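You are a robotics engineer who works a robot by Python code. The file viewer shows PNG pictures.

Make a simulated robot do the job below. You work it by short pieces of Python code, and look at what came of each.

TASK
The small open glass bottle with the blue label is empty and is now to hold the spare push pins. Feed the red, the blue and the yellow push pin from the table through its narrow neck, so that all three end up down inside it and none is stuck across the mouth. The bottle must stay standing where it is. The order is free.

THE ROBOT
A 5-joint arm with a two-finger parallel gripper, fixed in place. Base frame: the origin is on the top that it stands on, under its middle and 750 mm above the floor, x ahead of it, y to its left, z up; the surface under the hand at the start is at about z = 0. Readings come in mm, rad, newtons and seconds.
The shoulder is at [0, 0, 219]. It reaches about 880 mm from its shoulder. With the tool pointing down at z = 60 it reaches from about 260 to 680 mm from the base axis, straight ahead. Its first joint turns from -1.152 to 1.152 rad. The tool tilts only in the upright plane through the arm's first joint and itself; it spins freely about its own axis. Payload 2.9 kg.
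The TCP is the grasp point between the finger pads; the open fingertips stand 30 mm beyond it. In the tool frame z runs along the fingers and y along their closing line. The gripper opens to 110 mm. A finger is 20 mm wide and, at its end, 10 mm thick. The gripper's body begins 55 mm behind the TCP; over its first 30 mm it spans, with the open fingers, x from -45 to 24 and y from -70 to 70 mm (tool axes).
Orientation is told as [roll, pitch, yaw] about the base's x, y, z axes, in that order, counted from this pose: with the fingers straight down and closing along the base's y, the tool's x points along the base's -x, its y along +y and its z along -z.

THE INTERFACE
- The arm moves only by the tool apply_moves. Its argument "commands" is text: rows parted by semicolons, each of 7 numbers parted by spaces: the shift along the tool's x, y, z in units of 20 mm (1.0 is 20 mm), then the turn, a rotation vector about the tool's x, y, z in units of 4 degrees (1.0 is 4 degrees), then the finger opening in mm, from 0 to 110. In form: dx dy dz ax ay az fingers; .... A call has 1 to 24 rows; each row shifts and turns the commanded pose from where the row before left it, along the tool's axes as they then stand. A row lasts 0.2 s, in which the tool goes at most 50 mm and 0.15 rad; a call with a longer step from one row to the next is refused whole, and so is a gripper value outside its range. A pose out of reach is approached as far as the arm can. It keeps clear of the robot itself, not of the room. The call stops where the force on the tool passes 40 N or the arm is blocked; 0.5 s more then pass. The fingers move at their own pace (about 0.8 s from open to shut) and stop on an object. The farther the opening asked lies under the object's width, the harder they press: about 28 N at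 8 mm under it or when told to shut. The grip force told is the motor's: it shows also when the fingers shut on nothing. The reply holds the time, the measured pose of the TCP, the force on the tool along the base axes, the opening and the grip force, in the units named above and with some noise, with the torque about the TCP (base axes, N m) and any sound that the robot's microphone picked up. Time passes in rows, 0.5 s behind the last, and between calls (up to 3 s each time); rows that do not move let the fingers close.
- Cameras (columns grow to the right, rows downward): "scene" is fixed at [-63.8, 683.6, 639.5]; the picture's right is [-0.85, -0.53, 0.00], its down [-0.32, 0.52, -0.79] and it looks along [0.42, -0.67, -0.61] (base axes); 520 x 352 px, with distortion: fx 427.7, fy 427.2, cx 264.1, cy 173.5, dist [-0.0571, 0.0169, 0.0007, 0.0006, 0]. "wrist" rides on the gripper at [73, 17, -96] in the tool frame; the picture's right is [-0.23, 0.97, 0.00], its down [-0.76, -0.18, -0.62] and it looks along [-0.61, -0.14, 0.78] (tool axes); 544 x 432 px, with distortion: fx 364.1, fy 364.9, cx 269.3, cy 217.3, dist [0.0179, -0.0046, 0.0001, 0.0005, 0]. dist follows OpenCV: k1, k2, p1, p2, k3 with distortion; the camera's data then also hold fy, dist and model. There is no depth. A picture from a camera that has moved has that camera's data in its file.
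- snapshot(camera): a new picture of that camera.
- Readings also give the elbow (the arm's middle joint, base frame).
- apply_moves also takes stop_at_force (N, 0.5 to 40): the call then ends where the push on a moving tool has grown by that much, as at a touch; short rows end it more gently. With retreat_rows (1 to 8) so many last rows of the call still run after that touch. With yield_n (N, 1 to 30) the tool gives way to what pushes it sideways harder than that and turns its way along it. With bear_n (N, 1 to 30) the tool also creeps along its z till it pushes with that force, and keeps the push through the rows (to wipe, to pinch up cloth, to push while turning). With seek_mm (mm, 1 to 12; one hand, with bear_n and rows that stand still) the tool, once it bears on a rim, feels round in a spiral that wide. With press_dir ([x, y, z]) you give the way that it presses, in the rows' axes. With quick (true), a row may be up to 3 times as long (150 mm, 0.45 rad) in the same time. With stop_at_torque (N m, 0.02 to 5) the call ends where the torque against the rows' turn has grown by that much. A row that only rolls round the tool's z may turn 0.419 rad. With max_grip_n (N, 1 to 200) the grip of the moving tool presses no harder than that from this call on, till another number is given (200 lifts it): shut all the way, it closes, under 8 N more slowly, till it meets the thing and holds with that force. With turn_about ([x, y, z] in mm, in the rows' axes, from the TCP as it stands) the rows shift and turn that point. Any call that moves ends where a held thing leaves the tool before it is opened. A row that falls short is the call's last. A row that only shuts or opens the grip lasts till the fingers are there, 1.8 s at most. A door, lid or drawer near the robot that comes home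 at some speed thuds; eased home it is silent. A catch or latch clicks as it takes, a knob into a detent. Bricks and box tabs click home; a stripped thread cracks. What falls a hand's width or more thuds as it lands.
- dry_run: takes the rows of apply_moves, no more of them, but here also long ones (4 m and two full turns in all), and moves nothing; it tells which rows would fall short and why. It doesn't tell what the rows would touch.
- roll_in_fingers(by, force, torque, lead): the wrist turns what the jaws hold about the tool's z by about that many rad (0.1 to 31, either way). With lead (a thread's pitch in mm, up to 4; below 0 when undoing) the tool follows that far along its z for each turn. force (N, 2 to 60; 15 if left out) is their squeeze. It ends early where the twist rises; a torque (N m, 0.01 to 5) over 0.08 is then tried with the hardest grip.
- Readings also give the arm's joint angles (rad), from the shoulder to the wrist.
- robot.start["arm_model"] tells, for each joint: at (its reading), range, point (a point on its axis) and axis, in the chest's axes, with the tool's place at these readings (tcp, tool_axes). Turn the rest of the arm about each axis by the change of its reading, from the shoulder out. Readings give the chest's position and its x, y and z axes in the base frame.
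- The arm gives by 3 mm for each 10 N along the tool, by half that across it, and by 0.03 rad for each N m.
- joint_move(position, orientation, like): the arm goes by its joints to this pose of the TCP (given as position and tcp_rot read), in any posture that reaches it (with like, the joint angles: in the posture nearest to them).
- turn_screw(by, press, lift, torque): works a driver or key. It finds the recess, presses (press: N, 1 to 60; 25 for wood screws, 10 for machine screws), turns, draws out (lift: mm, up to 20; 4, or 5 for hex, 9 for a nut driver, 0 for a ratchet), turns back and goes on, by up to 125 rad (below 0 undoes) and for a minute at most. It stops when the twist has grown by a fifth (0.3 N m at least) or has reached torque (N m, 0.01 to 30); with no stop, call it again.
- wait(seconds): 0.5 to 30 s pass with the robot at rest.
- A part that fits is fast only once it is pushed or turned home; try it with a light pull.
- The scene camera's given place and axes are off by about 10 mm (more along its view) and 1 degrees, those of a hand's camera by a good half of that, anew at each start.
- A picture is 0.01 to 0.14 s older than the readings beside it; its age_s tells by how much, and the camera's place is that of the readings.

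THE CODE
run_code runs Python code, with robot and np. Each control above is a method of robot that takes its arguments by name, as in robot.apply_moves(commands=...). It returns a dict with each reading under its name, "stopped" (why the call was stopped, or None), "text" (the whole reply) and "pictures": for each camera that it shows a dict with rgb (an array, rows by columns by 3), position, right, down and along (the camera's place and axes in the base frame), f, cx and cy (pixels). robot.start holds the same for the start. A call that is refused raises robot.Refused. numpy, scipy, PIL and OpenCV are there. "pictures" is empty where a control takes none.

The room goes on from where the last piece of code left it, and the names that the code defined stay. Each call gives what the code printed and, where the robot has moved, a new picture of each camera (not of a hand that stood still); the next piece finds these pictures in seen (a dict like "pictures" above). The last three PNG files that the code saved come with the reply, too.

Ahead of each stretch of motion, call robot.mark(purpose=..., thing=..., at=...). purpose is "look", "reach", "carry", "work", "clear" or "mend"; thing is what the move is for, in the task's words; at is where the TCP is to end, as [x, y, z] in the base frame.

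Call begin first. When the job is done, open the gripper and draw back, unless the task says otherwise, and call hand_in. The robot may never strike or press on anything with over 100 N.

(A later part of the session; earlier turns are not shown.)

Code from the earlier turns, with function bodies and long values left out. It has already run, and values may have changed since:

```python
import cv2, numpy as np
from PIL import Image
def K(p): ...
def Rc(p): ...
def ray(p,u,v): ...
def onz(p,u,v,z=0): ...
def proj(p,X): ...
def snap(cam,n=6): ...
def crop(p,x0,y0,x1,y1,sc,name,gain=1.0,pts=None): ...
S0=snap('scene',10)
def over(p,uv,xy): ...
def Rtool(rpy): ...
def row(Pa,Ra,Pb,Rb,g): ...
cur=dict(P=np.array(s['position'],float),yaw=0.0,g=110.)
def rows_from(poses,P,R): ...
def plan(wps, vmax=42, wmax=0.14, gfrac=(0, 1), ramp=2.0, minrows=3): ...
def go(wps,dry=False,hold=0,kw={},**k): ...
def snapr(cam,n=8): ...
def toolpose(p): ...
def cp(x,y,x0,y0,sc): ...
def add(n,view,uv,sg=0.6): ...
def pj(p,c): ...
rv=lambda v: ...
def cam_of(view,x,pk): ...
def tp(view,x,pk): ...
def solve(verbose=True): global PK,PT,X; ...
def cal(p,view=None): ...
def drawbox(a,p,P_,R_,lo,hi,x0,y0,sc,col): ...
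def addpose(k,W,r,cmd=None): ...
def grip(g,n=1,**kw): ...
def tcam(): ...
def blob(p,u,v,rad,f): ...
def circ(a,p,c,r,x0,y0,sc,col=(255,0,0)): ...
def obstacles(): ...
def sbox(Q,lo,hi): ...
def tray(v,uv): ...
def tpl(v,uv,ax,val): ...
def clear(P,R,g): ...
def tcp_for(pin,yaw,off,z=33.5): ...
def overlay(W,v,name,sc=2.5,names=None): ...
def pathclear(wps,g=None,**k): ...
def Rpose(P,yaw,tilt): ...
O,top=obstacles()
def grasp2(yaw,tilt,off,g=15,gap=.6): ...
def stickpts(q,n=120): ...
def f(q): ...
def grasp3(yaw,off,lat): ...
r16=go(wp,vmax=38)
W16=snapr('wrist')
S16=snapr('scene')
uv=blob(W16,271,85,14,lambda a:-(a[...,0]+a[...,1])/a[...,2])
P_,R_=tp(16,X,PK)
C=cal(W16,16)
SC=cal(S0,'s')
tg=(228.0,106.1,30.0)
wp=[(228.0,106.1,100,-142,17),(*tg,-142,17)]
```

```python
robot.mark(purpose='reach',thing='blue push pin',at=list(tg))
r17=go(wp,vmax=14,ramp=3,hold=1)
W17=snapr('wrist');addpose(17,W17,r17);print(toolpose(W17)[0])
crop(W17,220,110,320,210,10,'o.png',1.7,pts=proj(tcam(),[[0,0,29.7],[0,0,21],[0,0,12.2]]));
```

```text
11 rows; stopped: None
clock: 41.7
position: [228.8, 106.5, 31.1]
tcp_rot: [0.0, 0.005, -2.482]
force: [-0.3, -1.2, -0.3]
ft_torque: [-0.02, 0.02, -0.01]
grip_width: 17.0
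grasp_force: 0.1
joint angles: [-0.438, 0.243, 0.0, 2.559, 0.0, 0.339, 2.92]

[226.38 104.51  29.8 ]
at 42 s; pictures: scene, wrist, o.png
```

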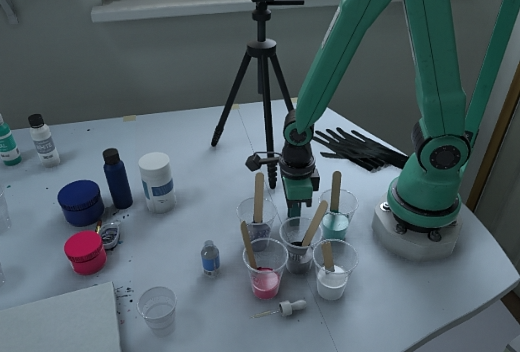

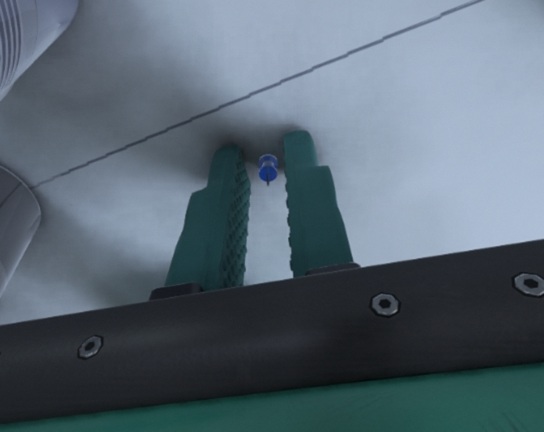

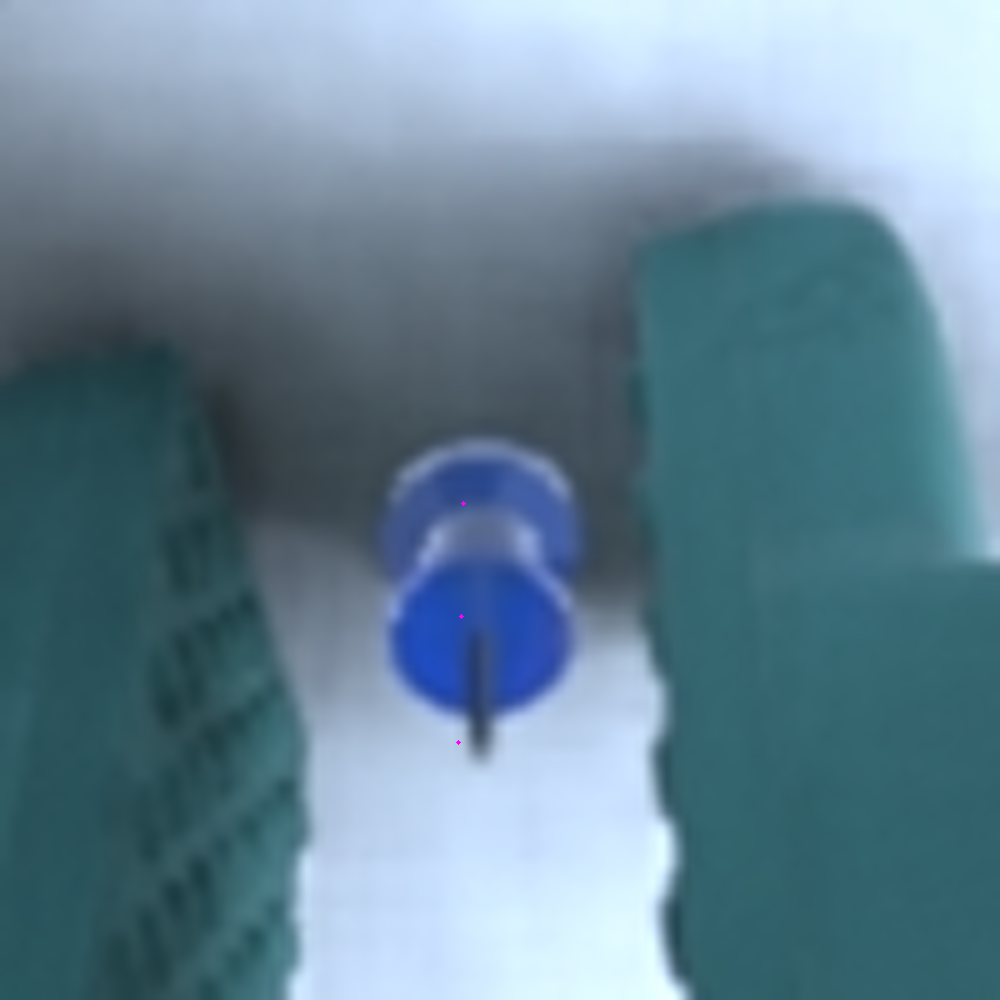

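```python
r18=robot.apply_moves(commands=';'.join('0 0 0 0 0 0 %d'%k for k in(12,0,0,0,0)),max_grip_n=10);cur['g']=0
print(r18['text'])
W18=snapr('wrist');crop(W18,220,110,320,210,10,'p.png',1.9);
```

```text
clock: 43.4
position: [228.8, 106.4, 31.0]
tcp_rot: [0.0, 0.005, -2.482]
force: [0.3, -0.1, -0.1]
mean force: [0.06, 0.0, -0.03]
ft_torque: [0.01, -0.04, 0.0]
grip_width: 6.7
grasp_force: 22.4
joint angles: [-0.438, 0.243, 0.0, 2.559, 0.0, 0.339, 2.92]
elbow: [101.7, 48.7, 541.1]
joints allow a turn about the tool's z of: [0.0, -5.934]
chest position: [0.9, -0.7, 220.5]
chest axes: [[1.0, 0.0, 0.0], [0.0, 1.0, 0.0], [0.0, 0.0, 1.0]]
at 43 s; pictures: scene, wrist, p.png
```

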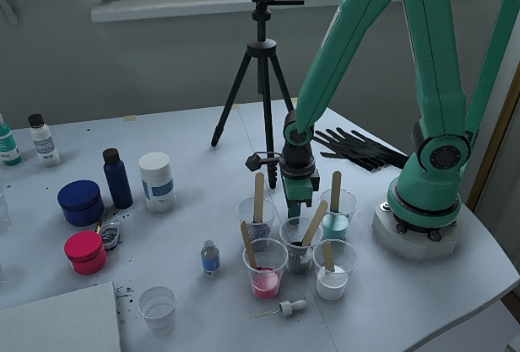

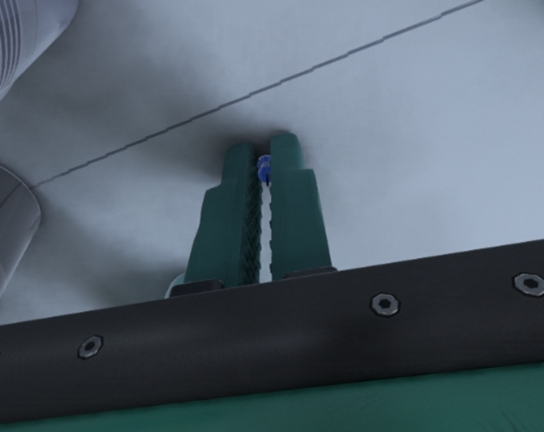

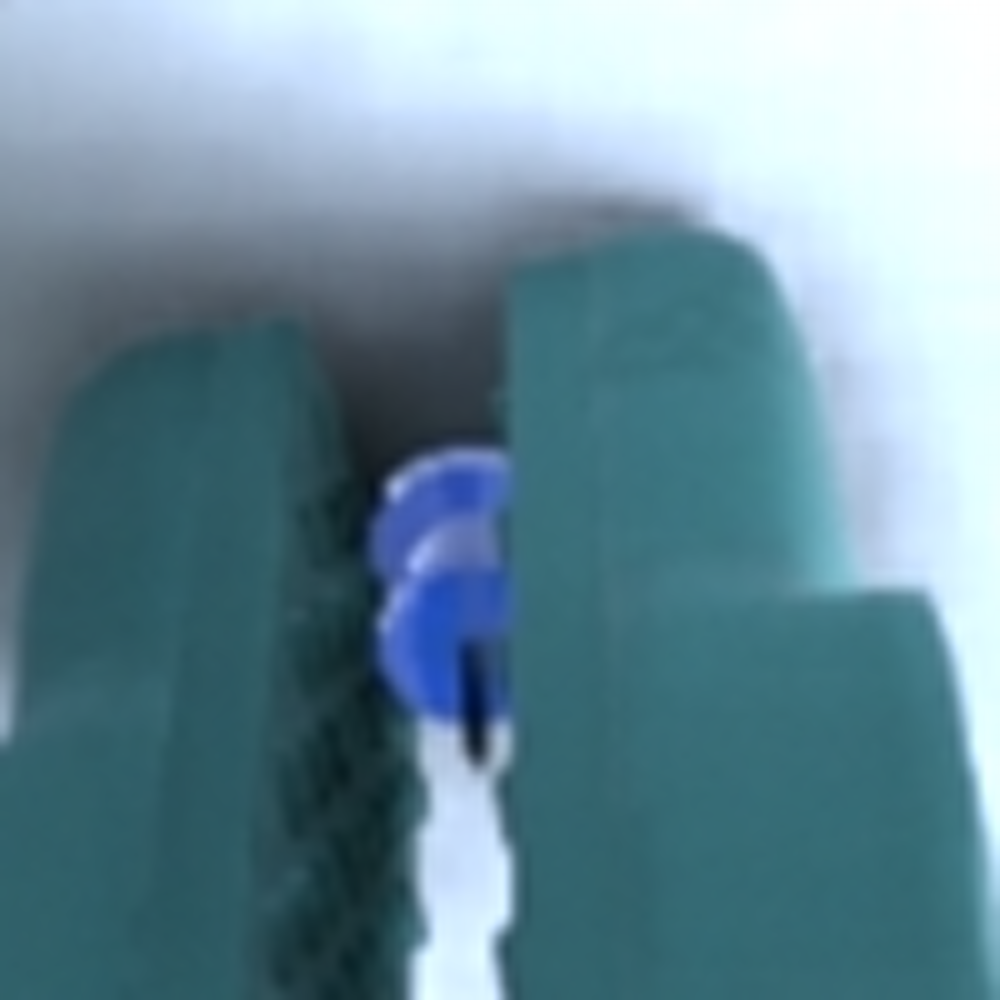

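```python
pin=onz(tcam(),*cp(471,645,220,110,10),30.4-9.4);print(pin,onz(tcam(),*cp(477,772,220,110,10),30.4-18.2))
R_=Rtool([0,0,np.radians(-112)]);Pt=np.r_[(PT['mouth']-R_@pin)[:2],110];print(Pt)
wp=[(228.3,106.1,85,-142,0),(240,106,122,-142,0),(310,130,135,-140,0),(332,205,135,-130,0),(310,282,135,-117,0),(Pt[0]+1.5,Pt[1]-2,128,-112,0),(Pt[0],Pt[1],119,-112,0),(*Pt,-112,0)]
pathclear(wp,g=7,vmax=21,ramp=4)
robot.mark(purpose='carry',thing='blue push pin',at=[float(x) for x in Pt])
r19=go(wp,vmax=21,ramp=4,hold=1)
W19=snapr('wrist');S19=snapr('scene');addpose(19,W19,r19);print(toolpose(W19)[0])
a=crop(W19,220,80,320,200,10,None,1.6);T=tcam()
for z,r_ in((32.7,7.8),(32.7+23,16.5)): circ(a,T,[pin[0],pin[1],z],r_,220,80,10)
Image.fromarray(a).save('q.png')
```

```text
[-1.35  0.09 21.  ] [-1.42  0.37 12.2 ]
[288.84 310.95 110.  ]
23 rows [(2.7, ('tip', 'bottle'), [289, 311, 110, -112]), (10.1, ('motor', 'teal'), [228, 106, 30, -142]), (13.2, ('body', 'teal'), [228, 106, 30, -142]), (13.6, ('cam', 'greystick'), [228, 106, 33, -142]), (15.5, ('fing', 'greystick'), [319, 151, 135, -137]), (19.5, ('tip', 'greystick'), [319, 151, 135, -137]), (19.6, ('rod', 'greystick'), [228, 106, 31, -142])]
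24 rows; stopped: None
clock: 48.4
position: [290.8, 310.9, 110.6]
tcp_rot: [-0.002, -0.003, -1.959]
force: [-0.3, -0.1, -0.3]
ft_torque: [0.03, -0.01, 0.01]
grip_width: 6.7
grasp_force: 22.1
joint angles: [-0.819, 0.394, 0.0, 1.925, 0.0, 0.824, 2.779]

[289.07 309.58 109.56]
at 48 s; pictures: scene, wrist, q.png
```

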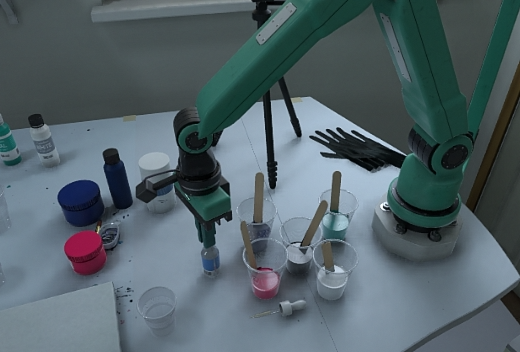

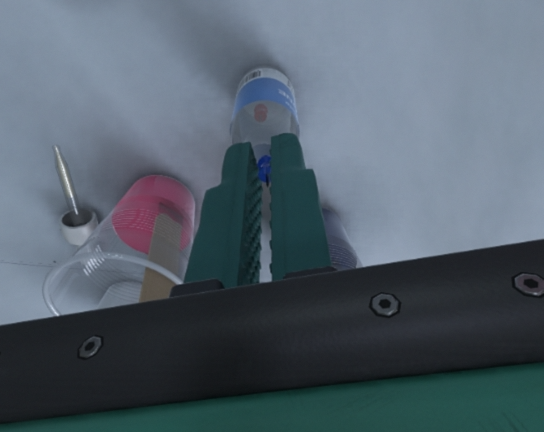

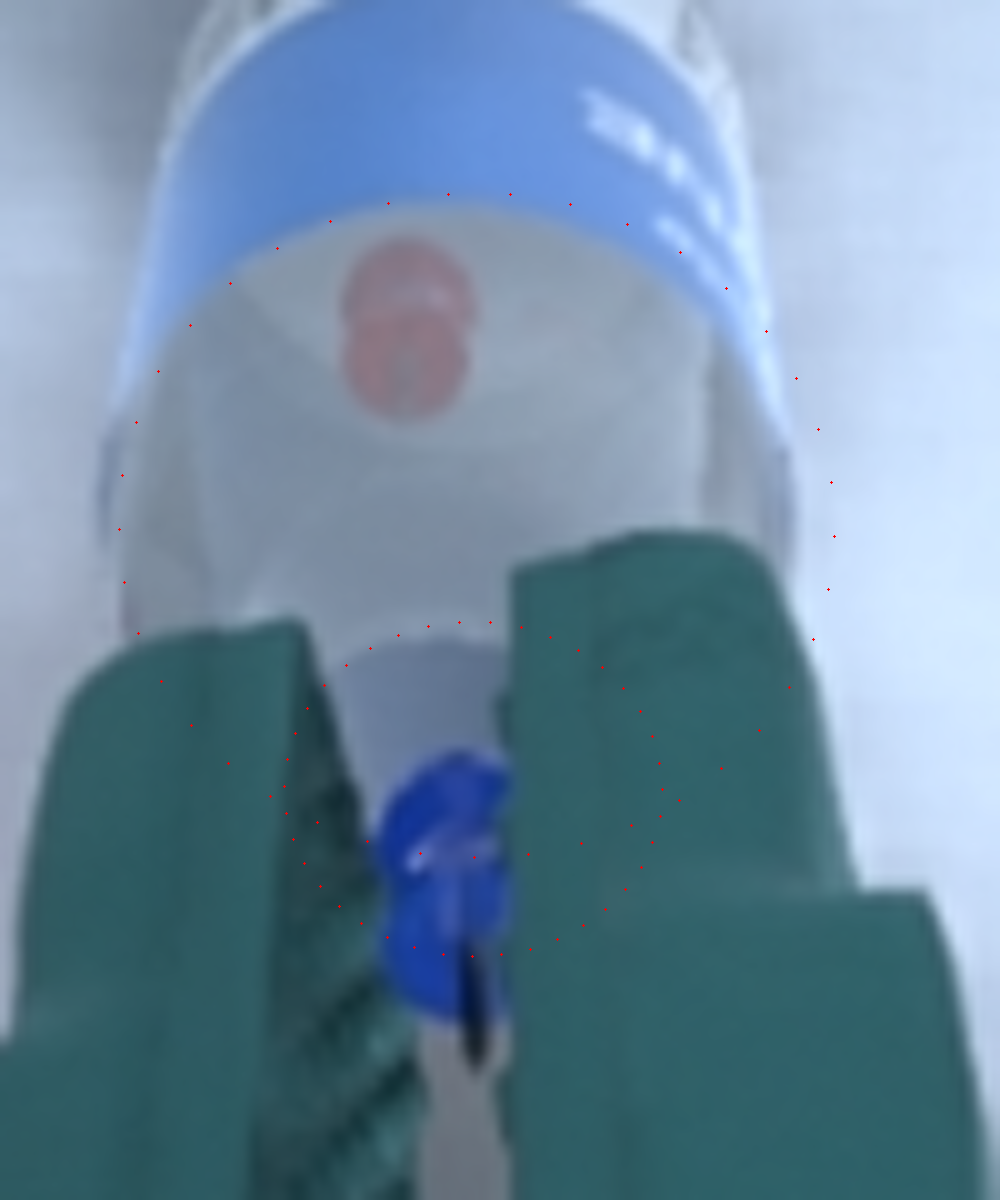

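```python
R_=Rtool([0,0,np.radians(-112)]);d=np.array([-.3,-1.2,1.4]);cur['P']=cur['P']+R_@d
robot.mark(purpose='clear',thing='blue push pin',at=[float(x) for x in cur['P']])
r20=robot.apply_moves(commands='%.4f %.4f %.4f 0 0 0 0;0 0 0 0 0 0 0;0 0 0 0 0 0 22'%tuple(d/20));cur['g']=22
print(r20['text'])
W20=snapr('wrist');S20=snapr('scene')
crop(W20,220,50,320,200,8,'r.png',1.6);crop(S20,180,210,240,285,14,'s.png',1.6);
```

```text
clock: 49.3
position: [290.1, 310.0, 107.2]
tcp_rot: [-0.002, -0.003, -1.959]
force: [-0.4, 0.4, 0.6]
mean force: [0.03, -0.34, 0.29]
ft_torque: [0.02, -0.04, -0.01]
grip_width: 21.6
grasp_force: 0.1
joint angles: [-0.822, 0.394, 0.0, 1.932, 0.0, 0.819, 2.78]
elbow: [106.2, 117.2, 523.7]
joints allow a turn about the tool's z of: [0.175, -5.76]
chest position: [0.9, -0.7, 220.5]
chest axes: [[1.0, 0.0, 0.0], [0.0, 1.0, 0.0], [0.0, 0.0, 1.0]]
at 50 s; pictures: scene, wrist, r.png, s.png
```

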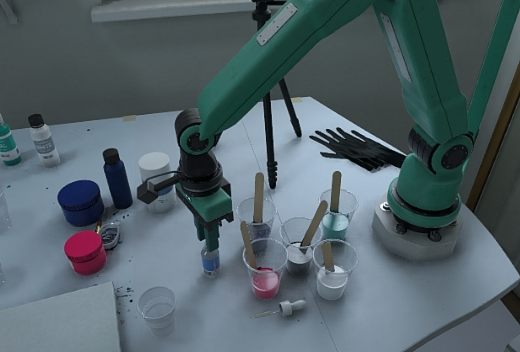

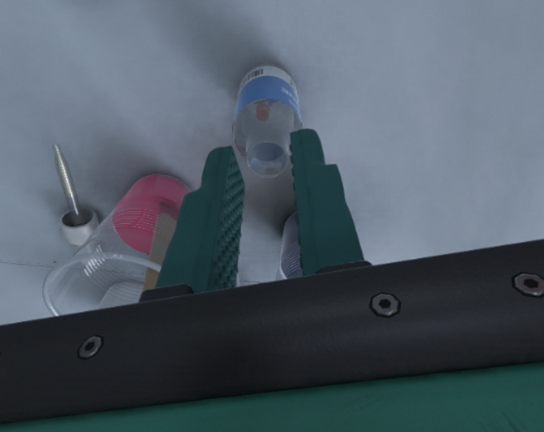

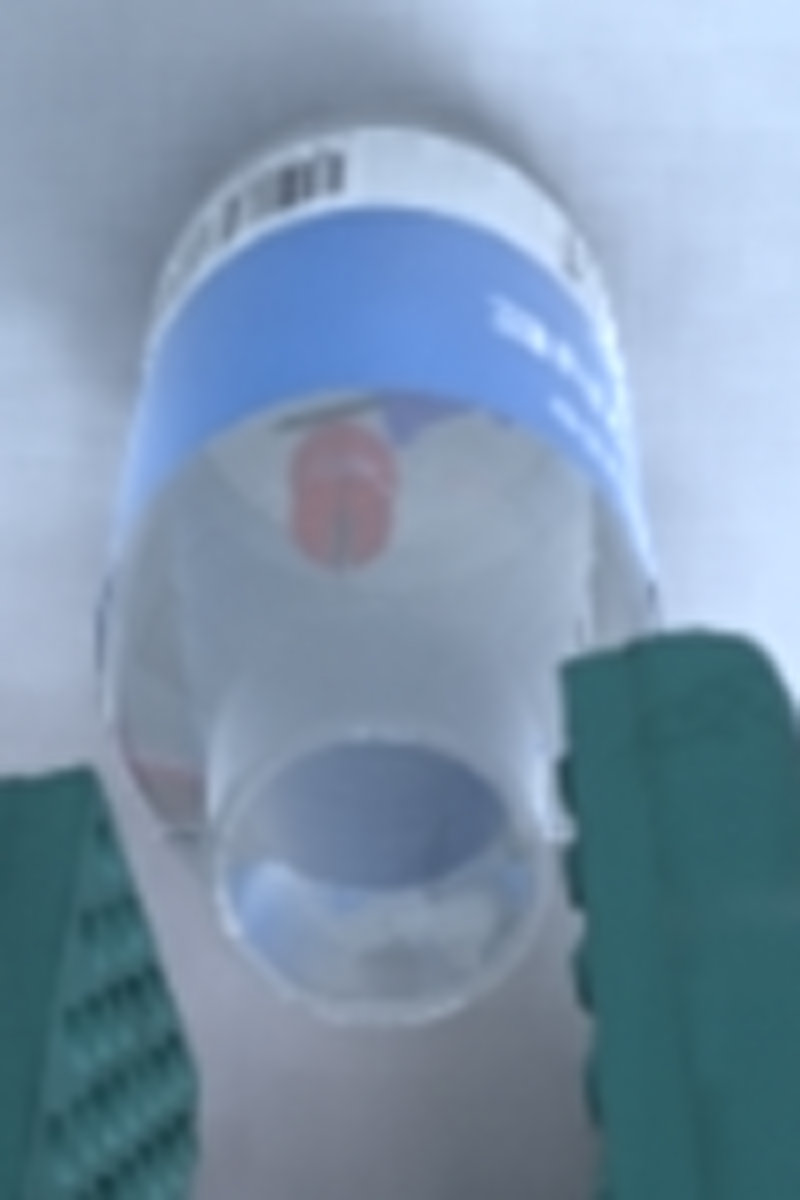

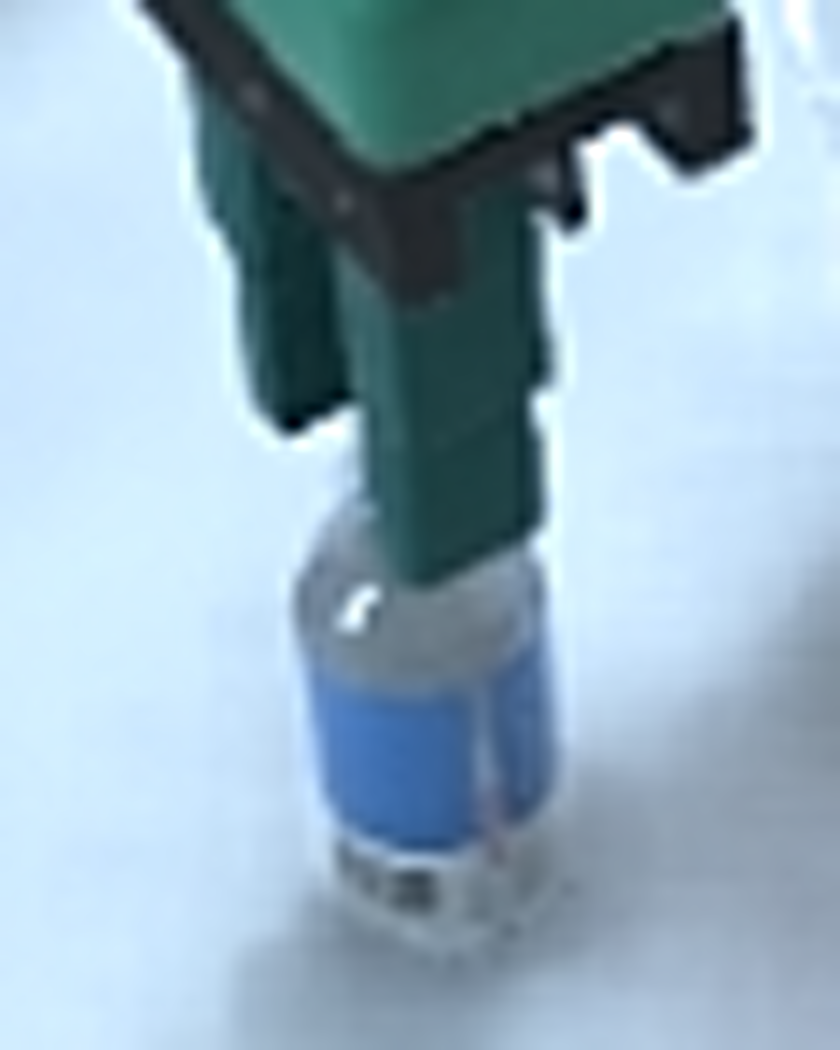

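```python
x,y=map(float,cur['P'][:2])
robot.mark(purpose='clear',thing='small open glass bottle',at=[x,y,270.])
r21=go([(x,y,150,-112,26),(x,y,270,-112,110)],vmax=32)
W21=snapr('wrist',12);S21=snapr('scene',10)
crop(W21,235,5,305,80,14,'t.png',1.5)
D=np.abs(S21['rgb']*(S0['rgb'][250:340].mean()/S21['rgb'][250:340].mean())-S0['rgb'])*4
Image.fromarray(np.vstack([crop(S21,100,150,400,352,4,None,1.3),crop(dict(rgb=D),100,150,400,352,4,None)])).save('u.png')
```

```text
8 rows; stopped: None
clock: 51.6
position: [287.3, 310.4, 269.3]
tcp_rot: [0.0, 0.001, -1.956]
force: [-0.4, 0.1, -0.3]
ft_torque: [0.0, -0.01, 0.01]
grip_width: 109.8
grasp_force: 0.2
joint angles: [-0.826, 0.183, 0.0, 1.698, 0.0, 1.26, 2.784]
at 52 s; pictures: scene, wrist, t.png, u.png
```

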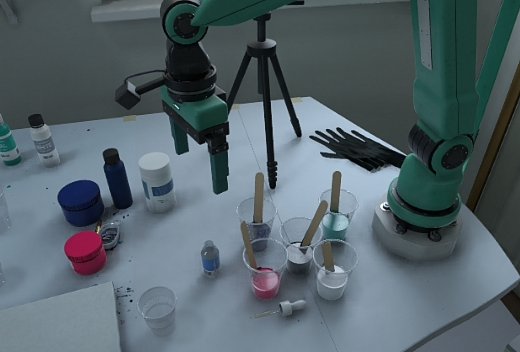

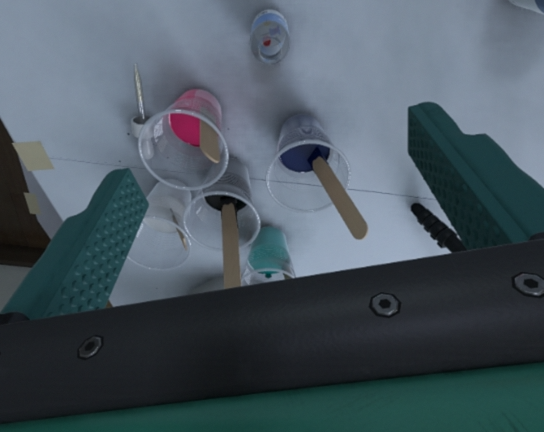

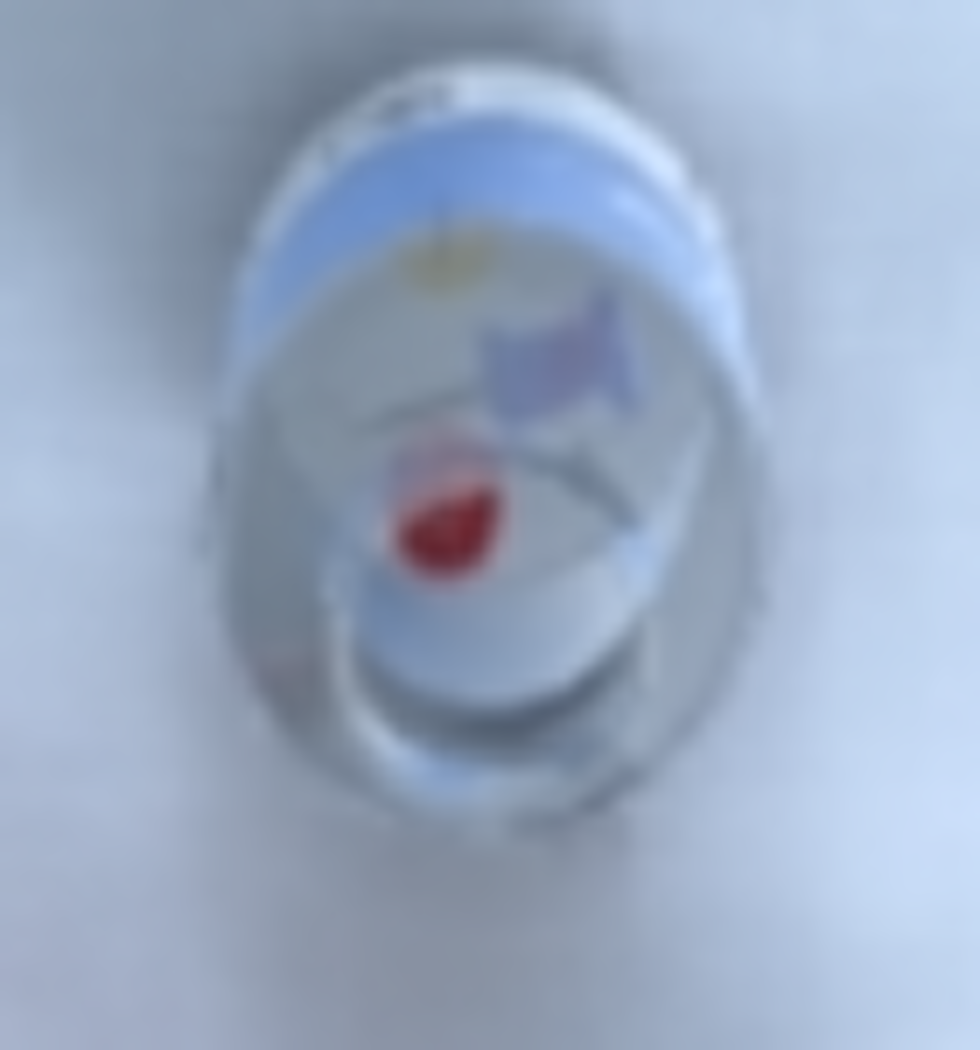

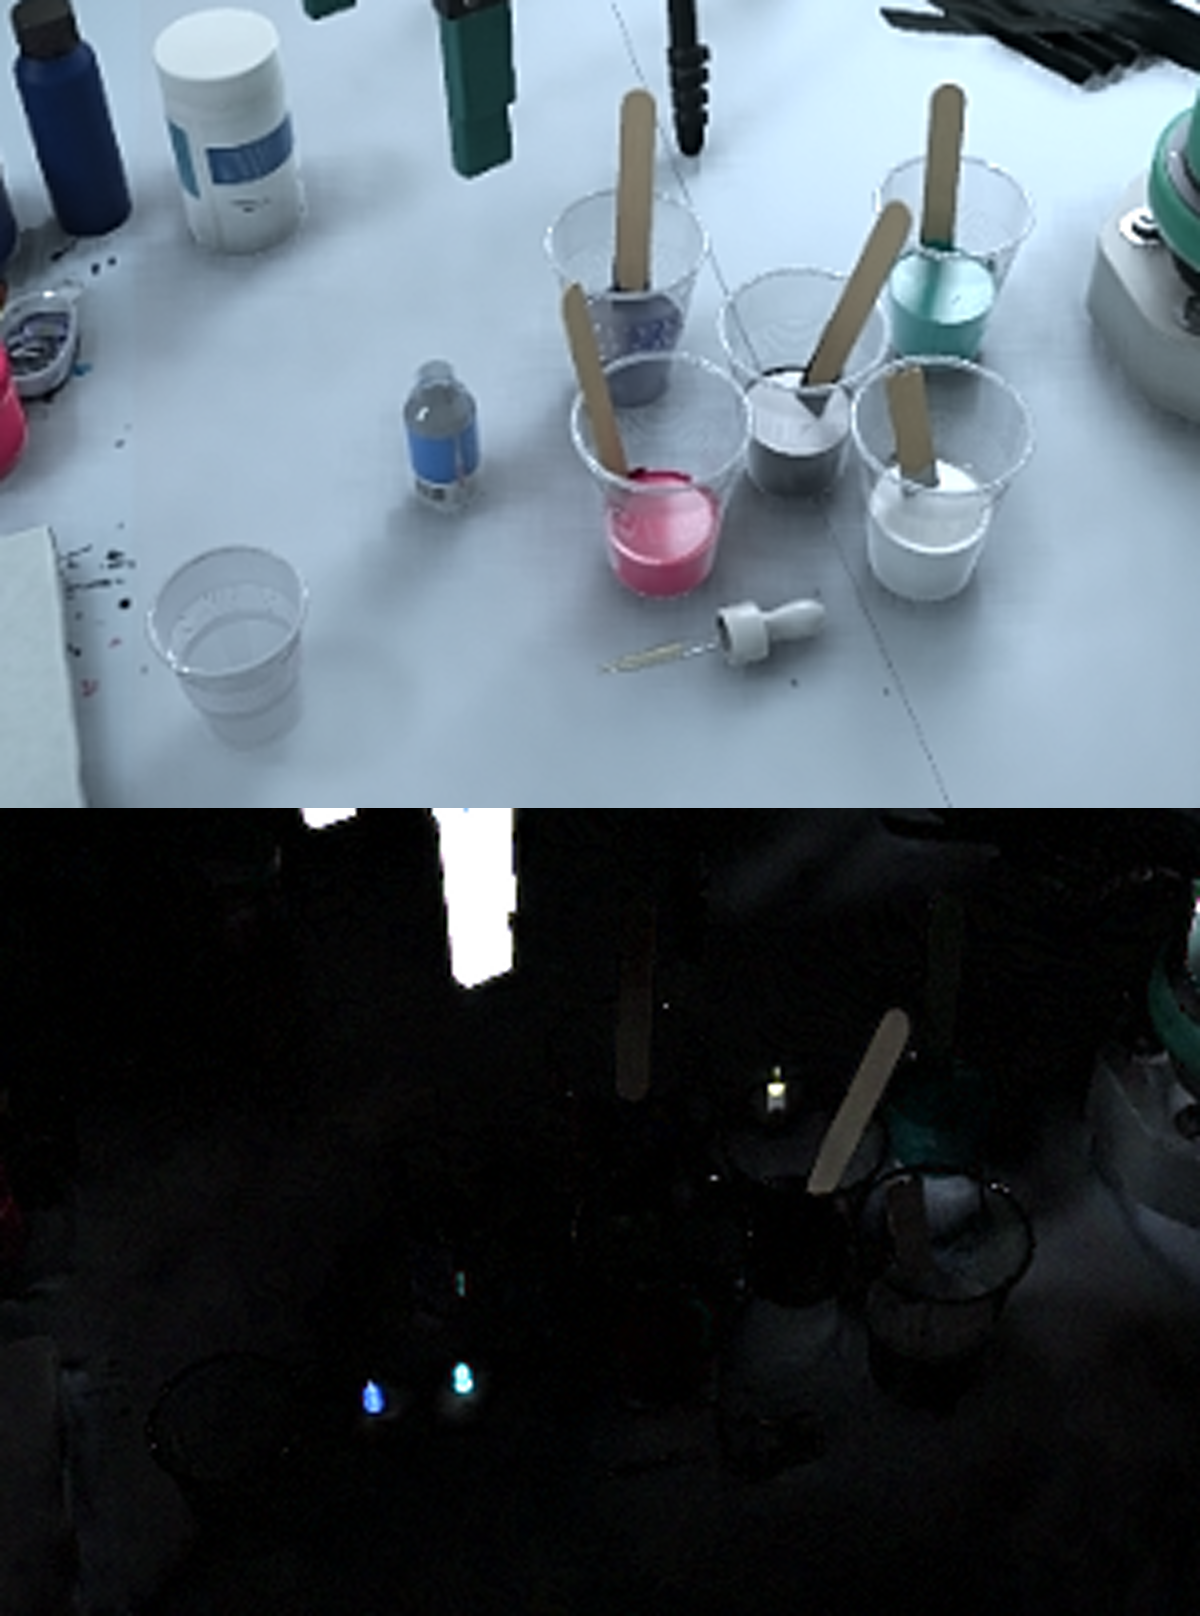

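Request:
hand_in()

```text
Handed in.
```

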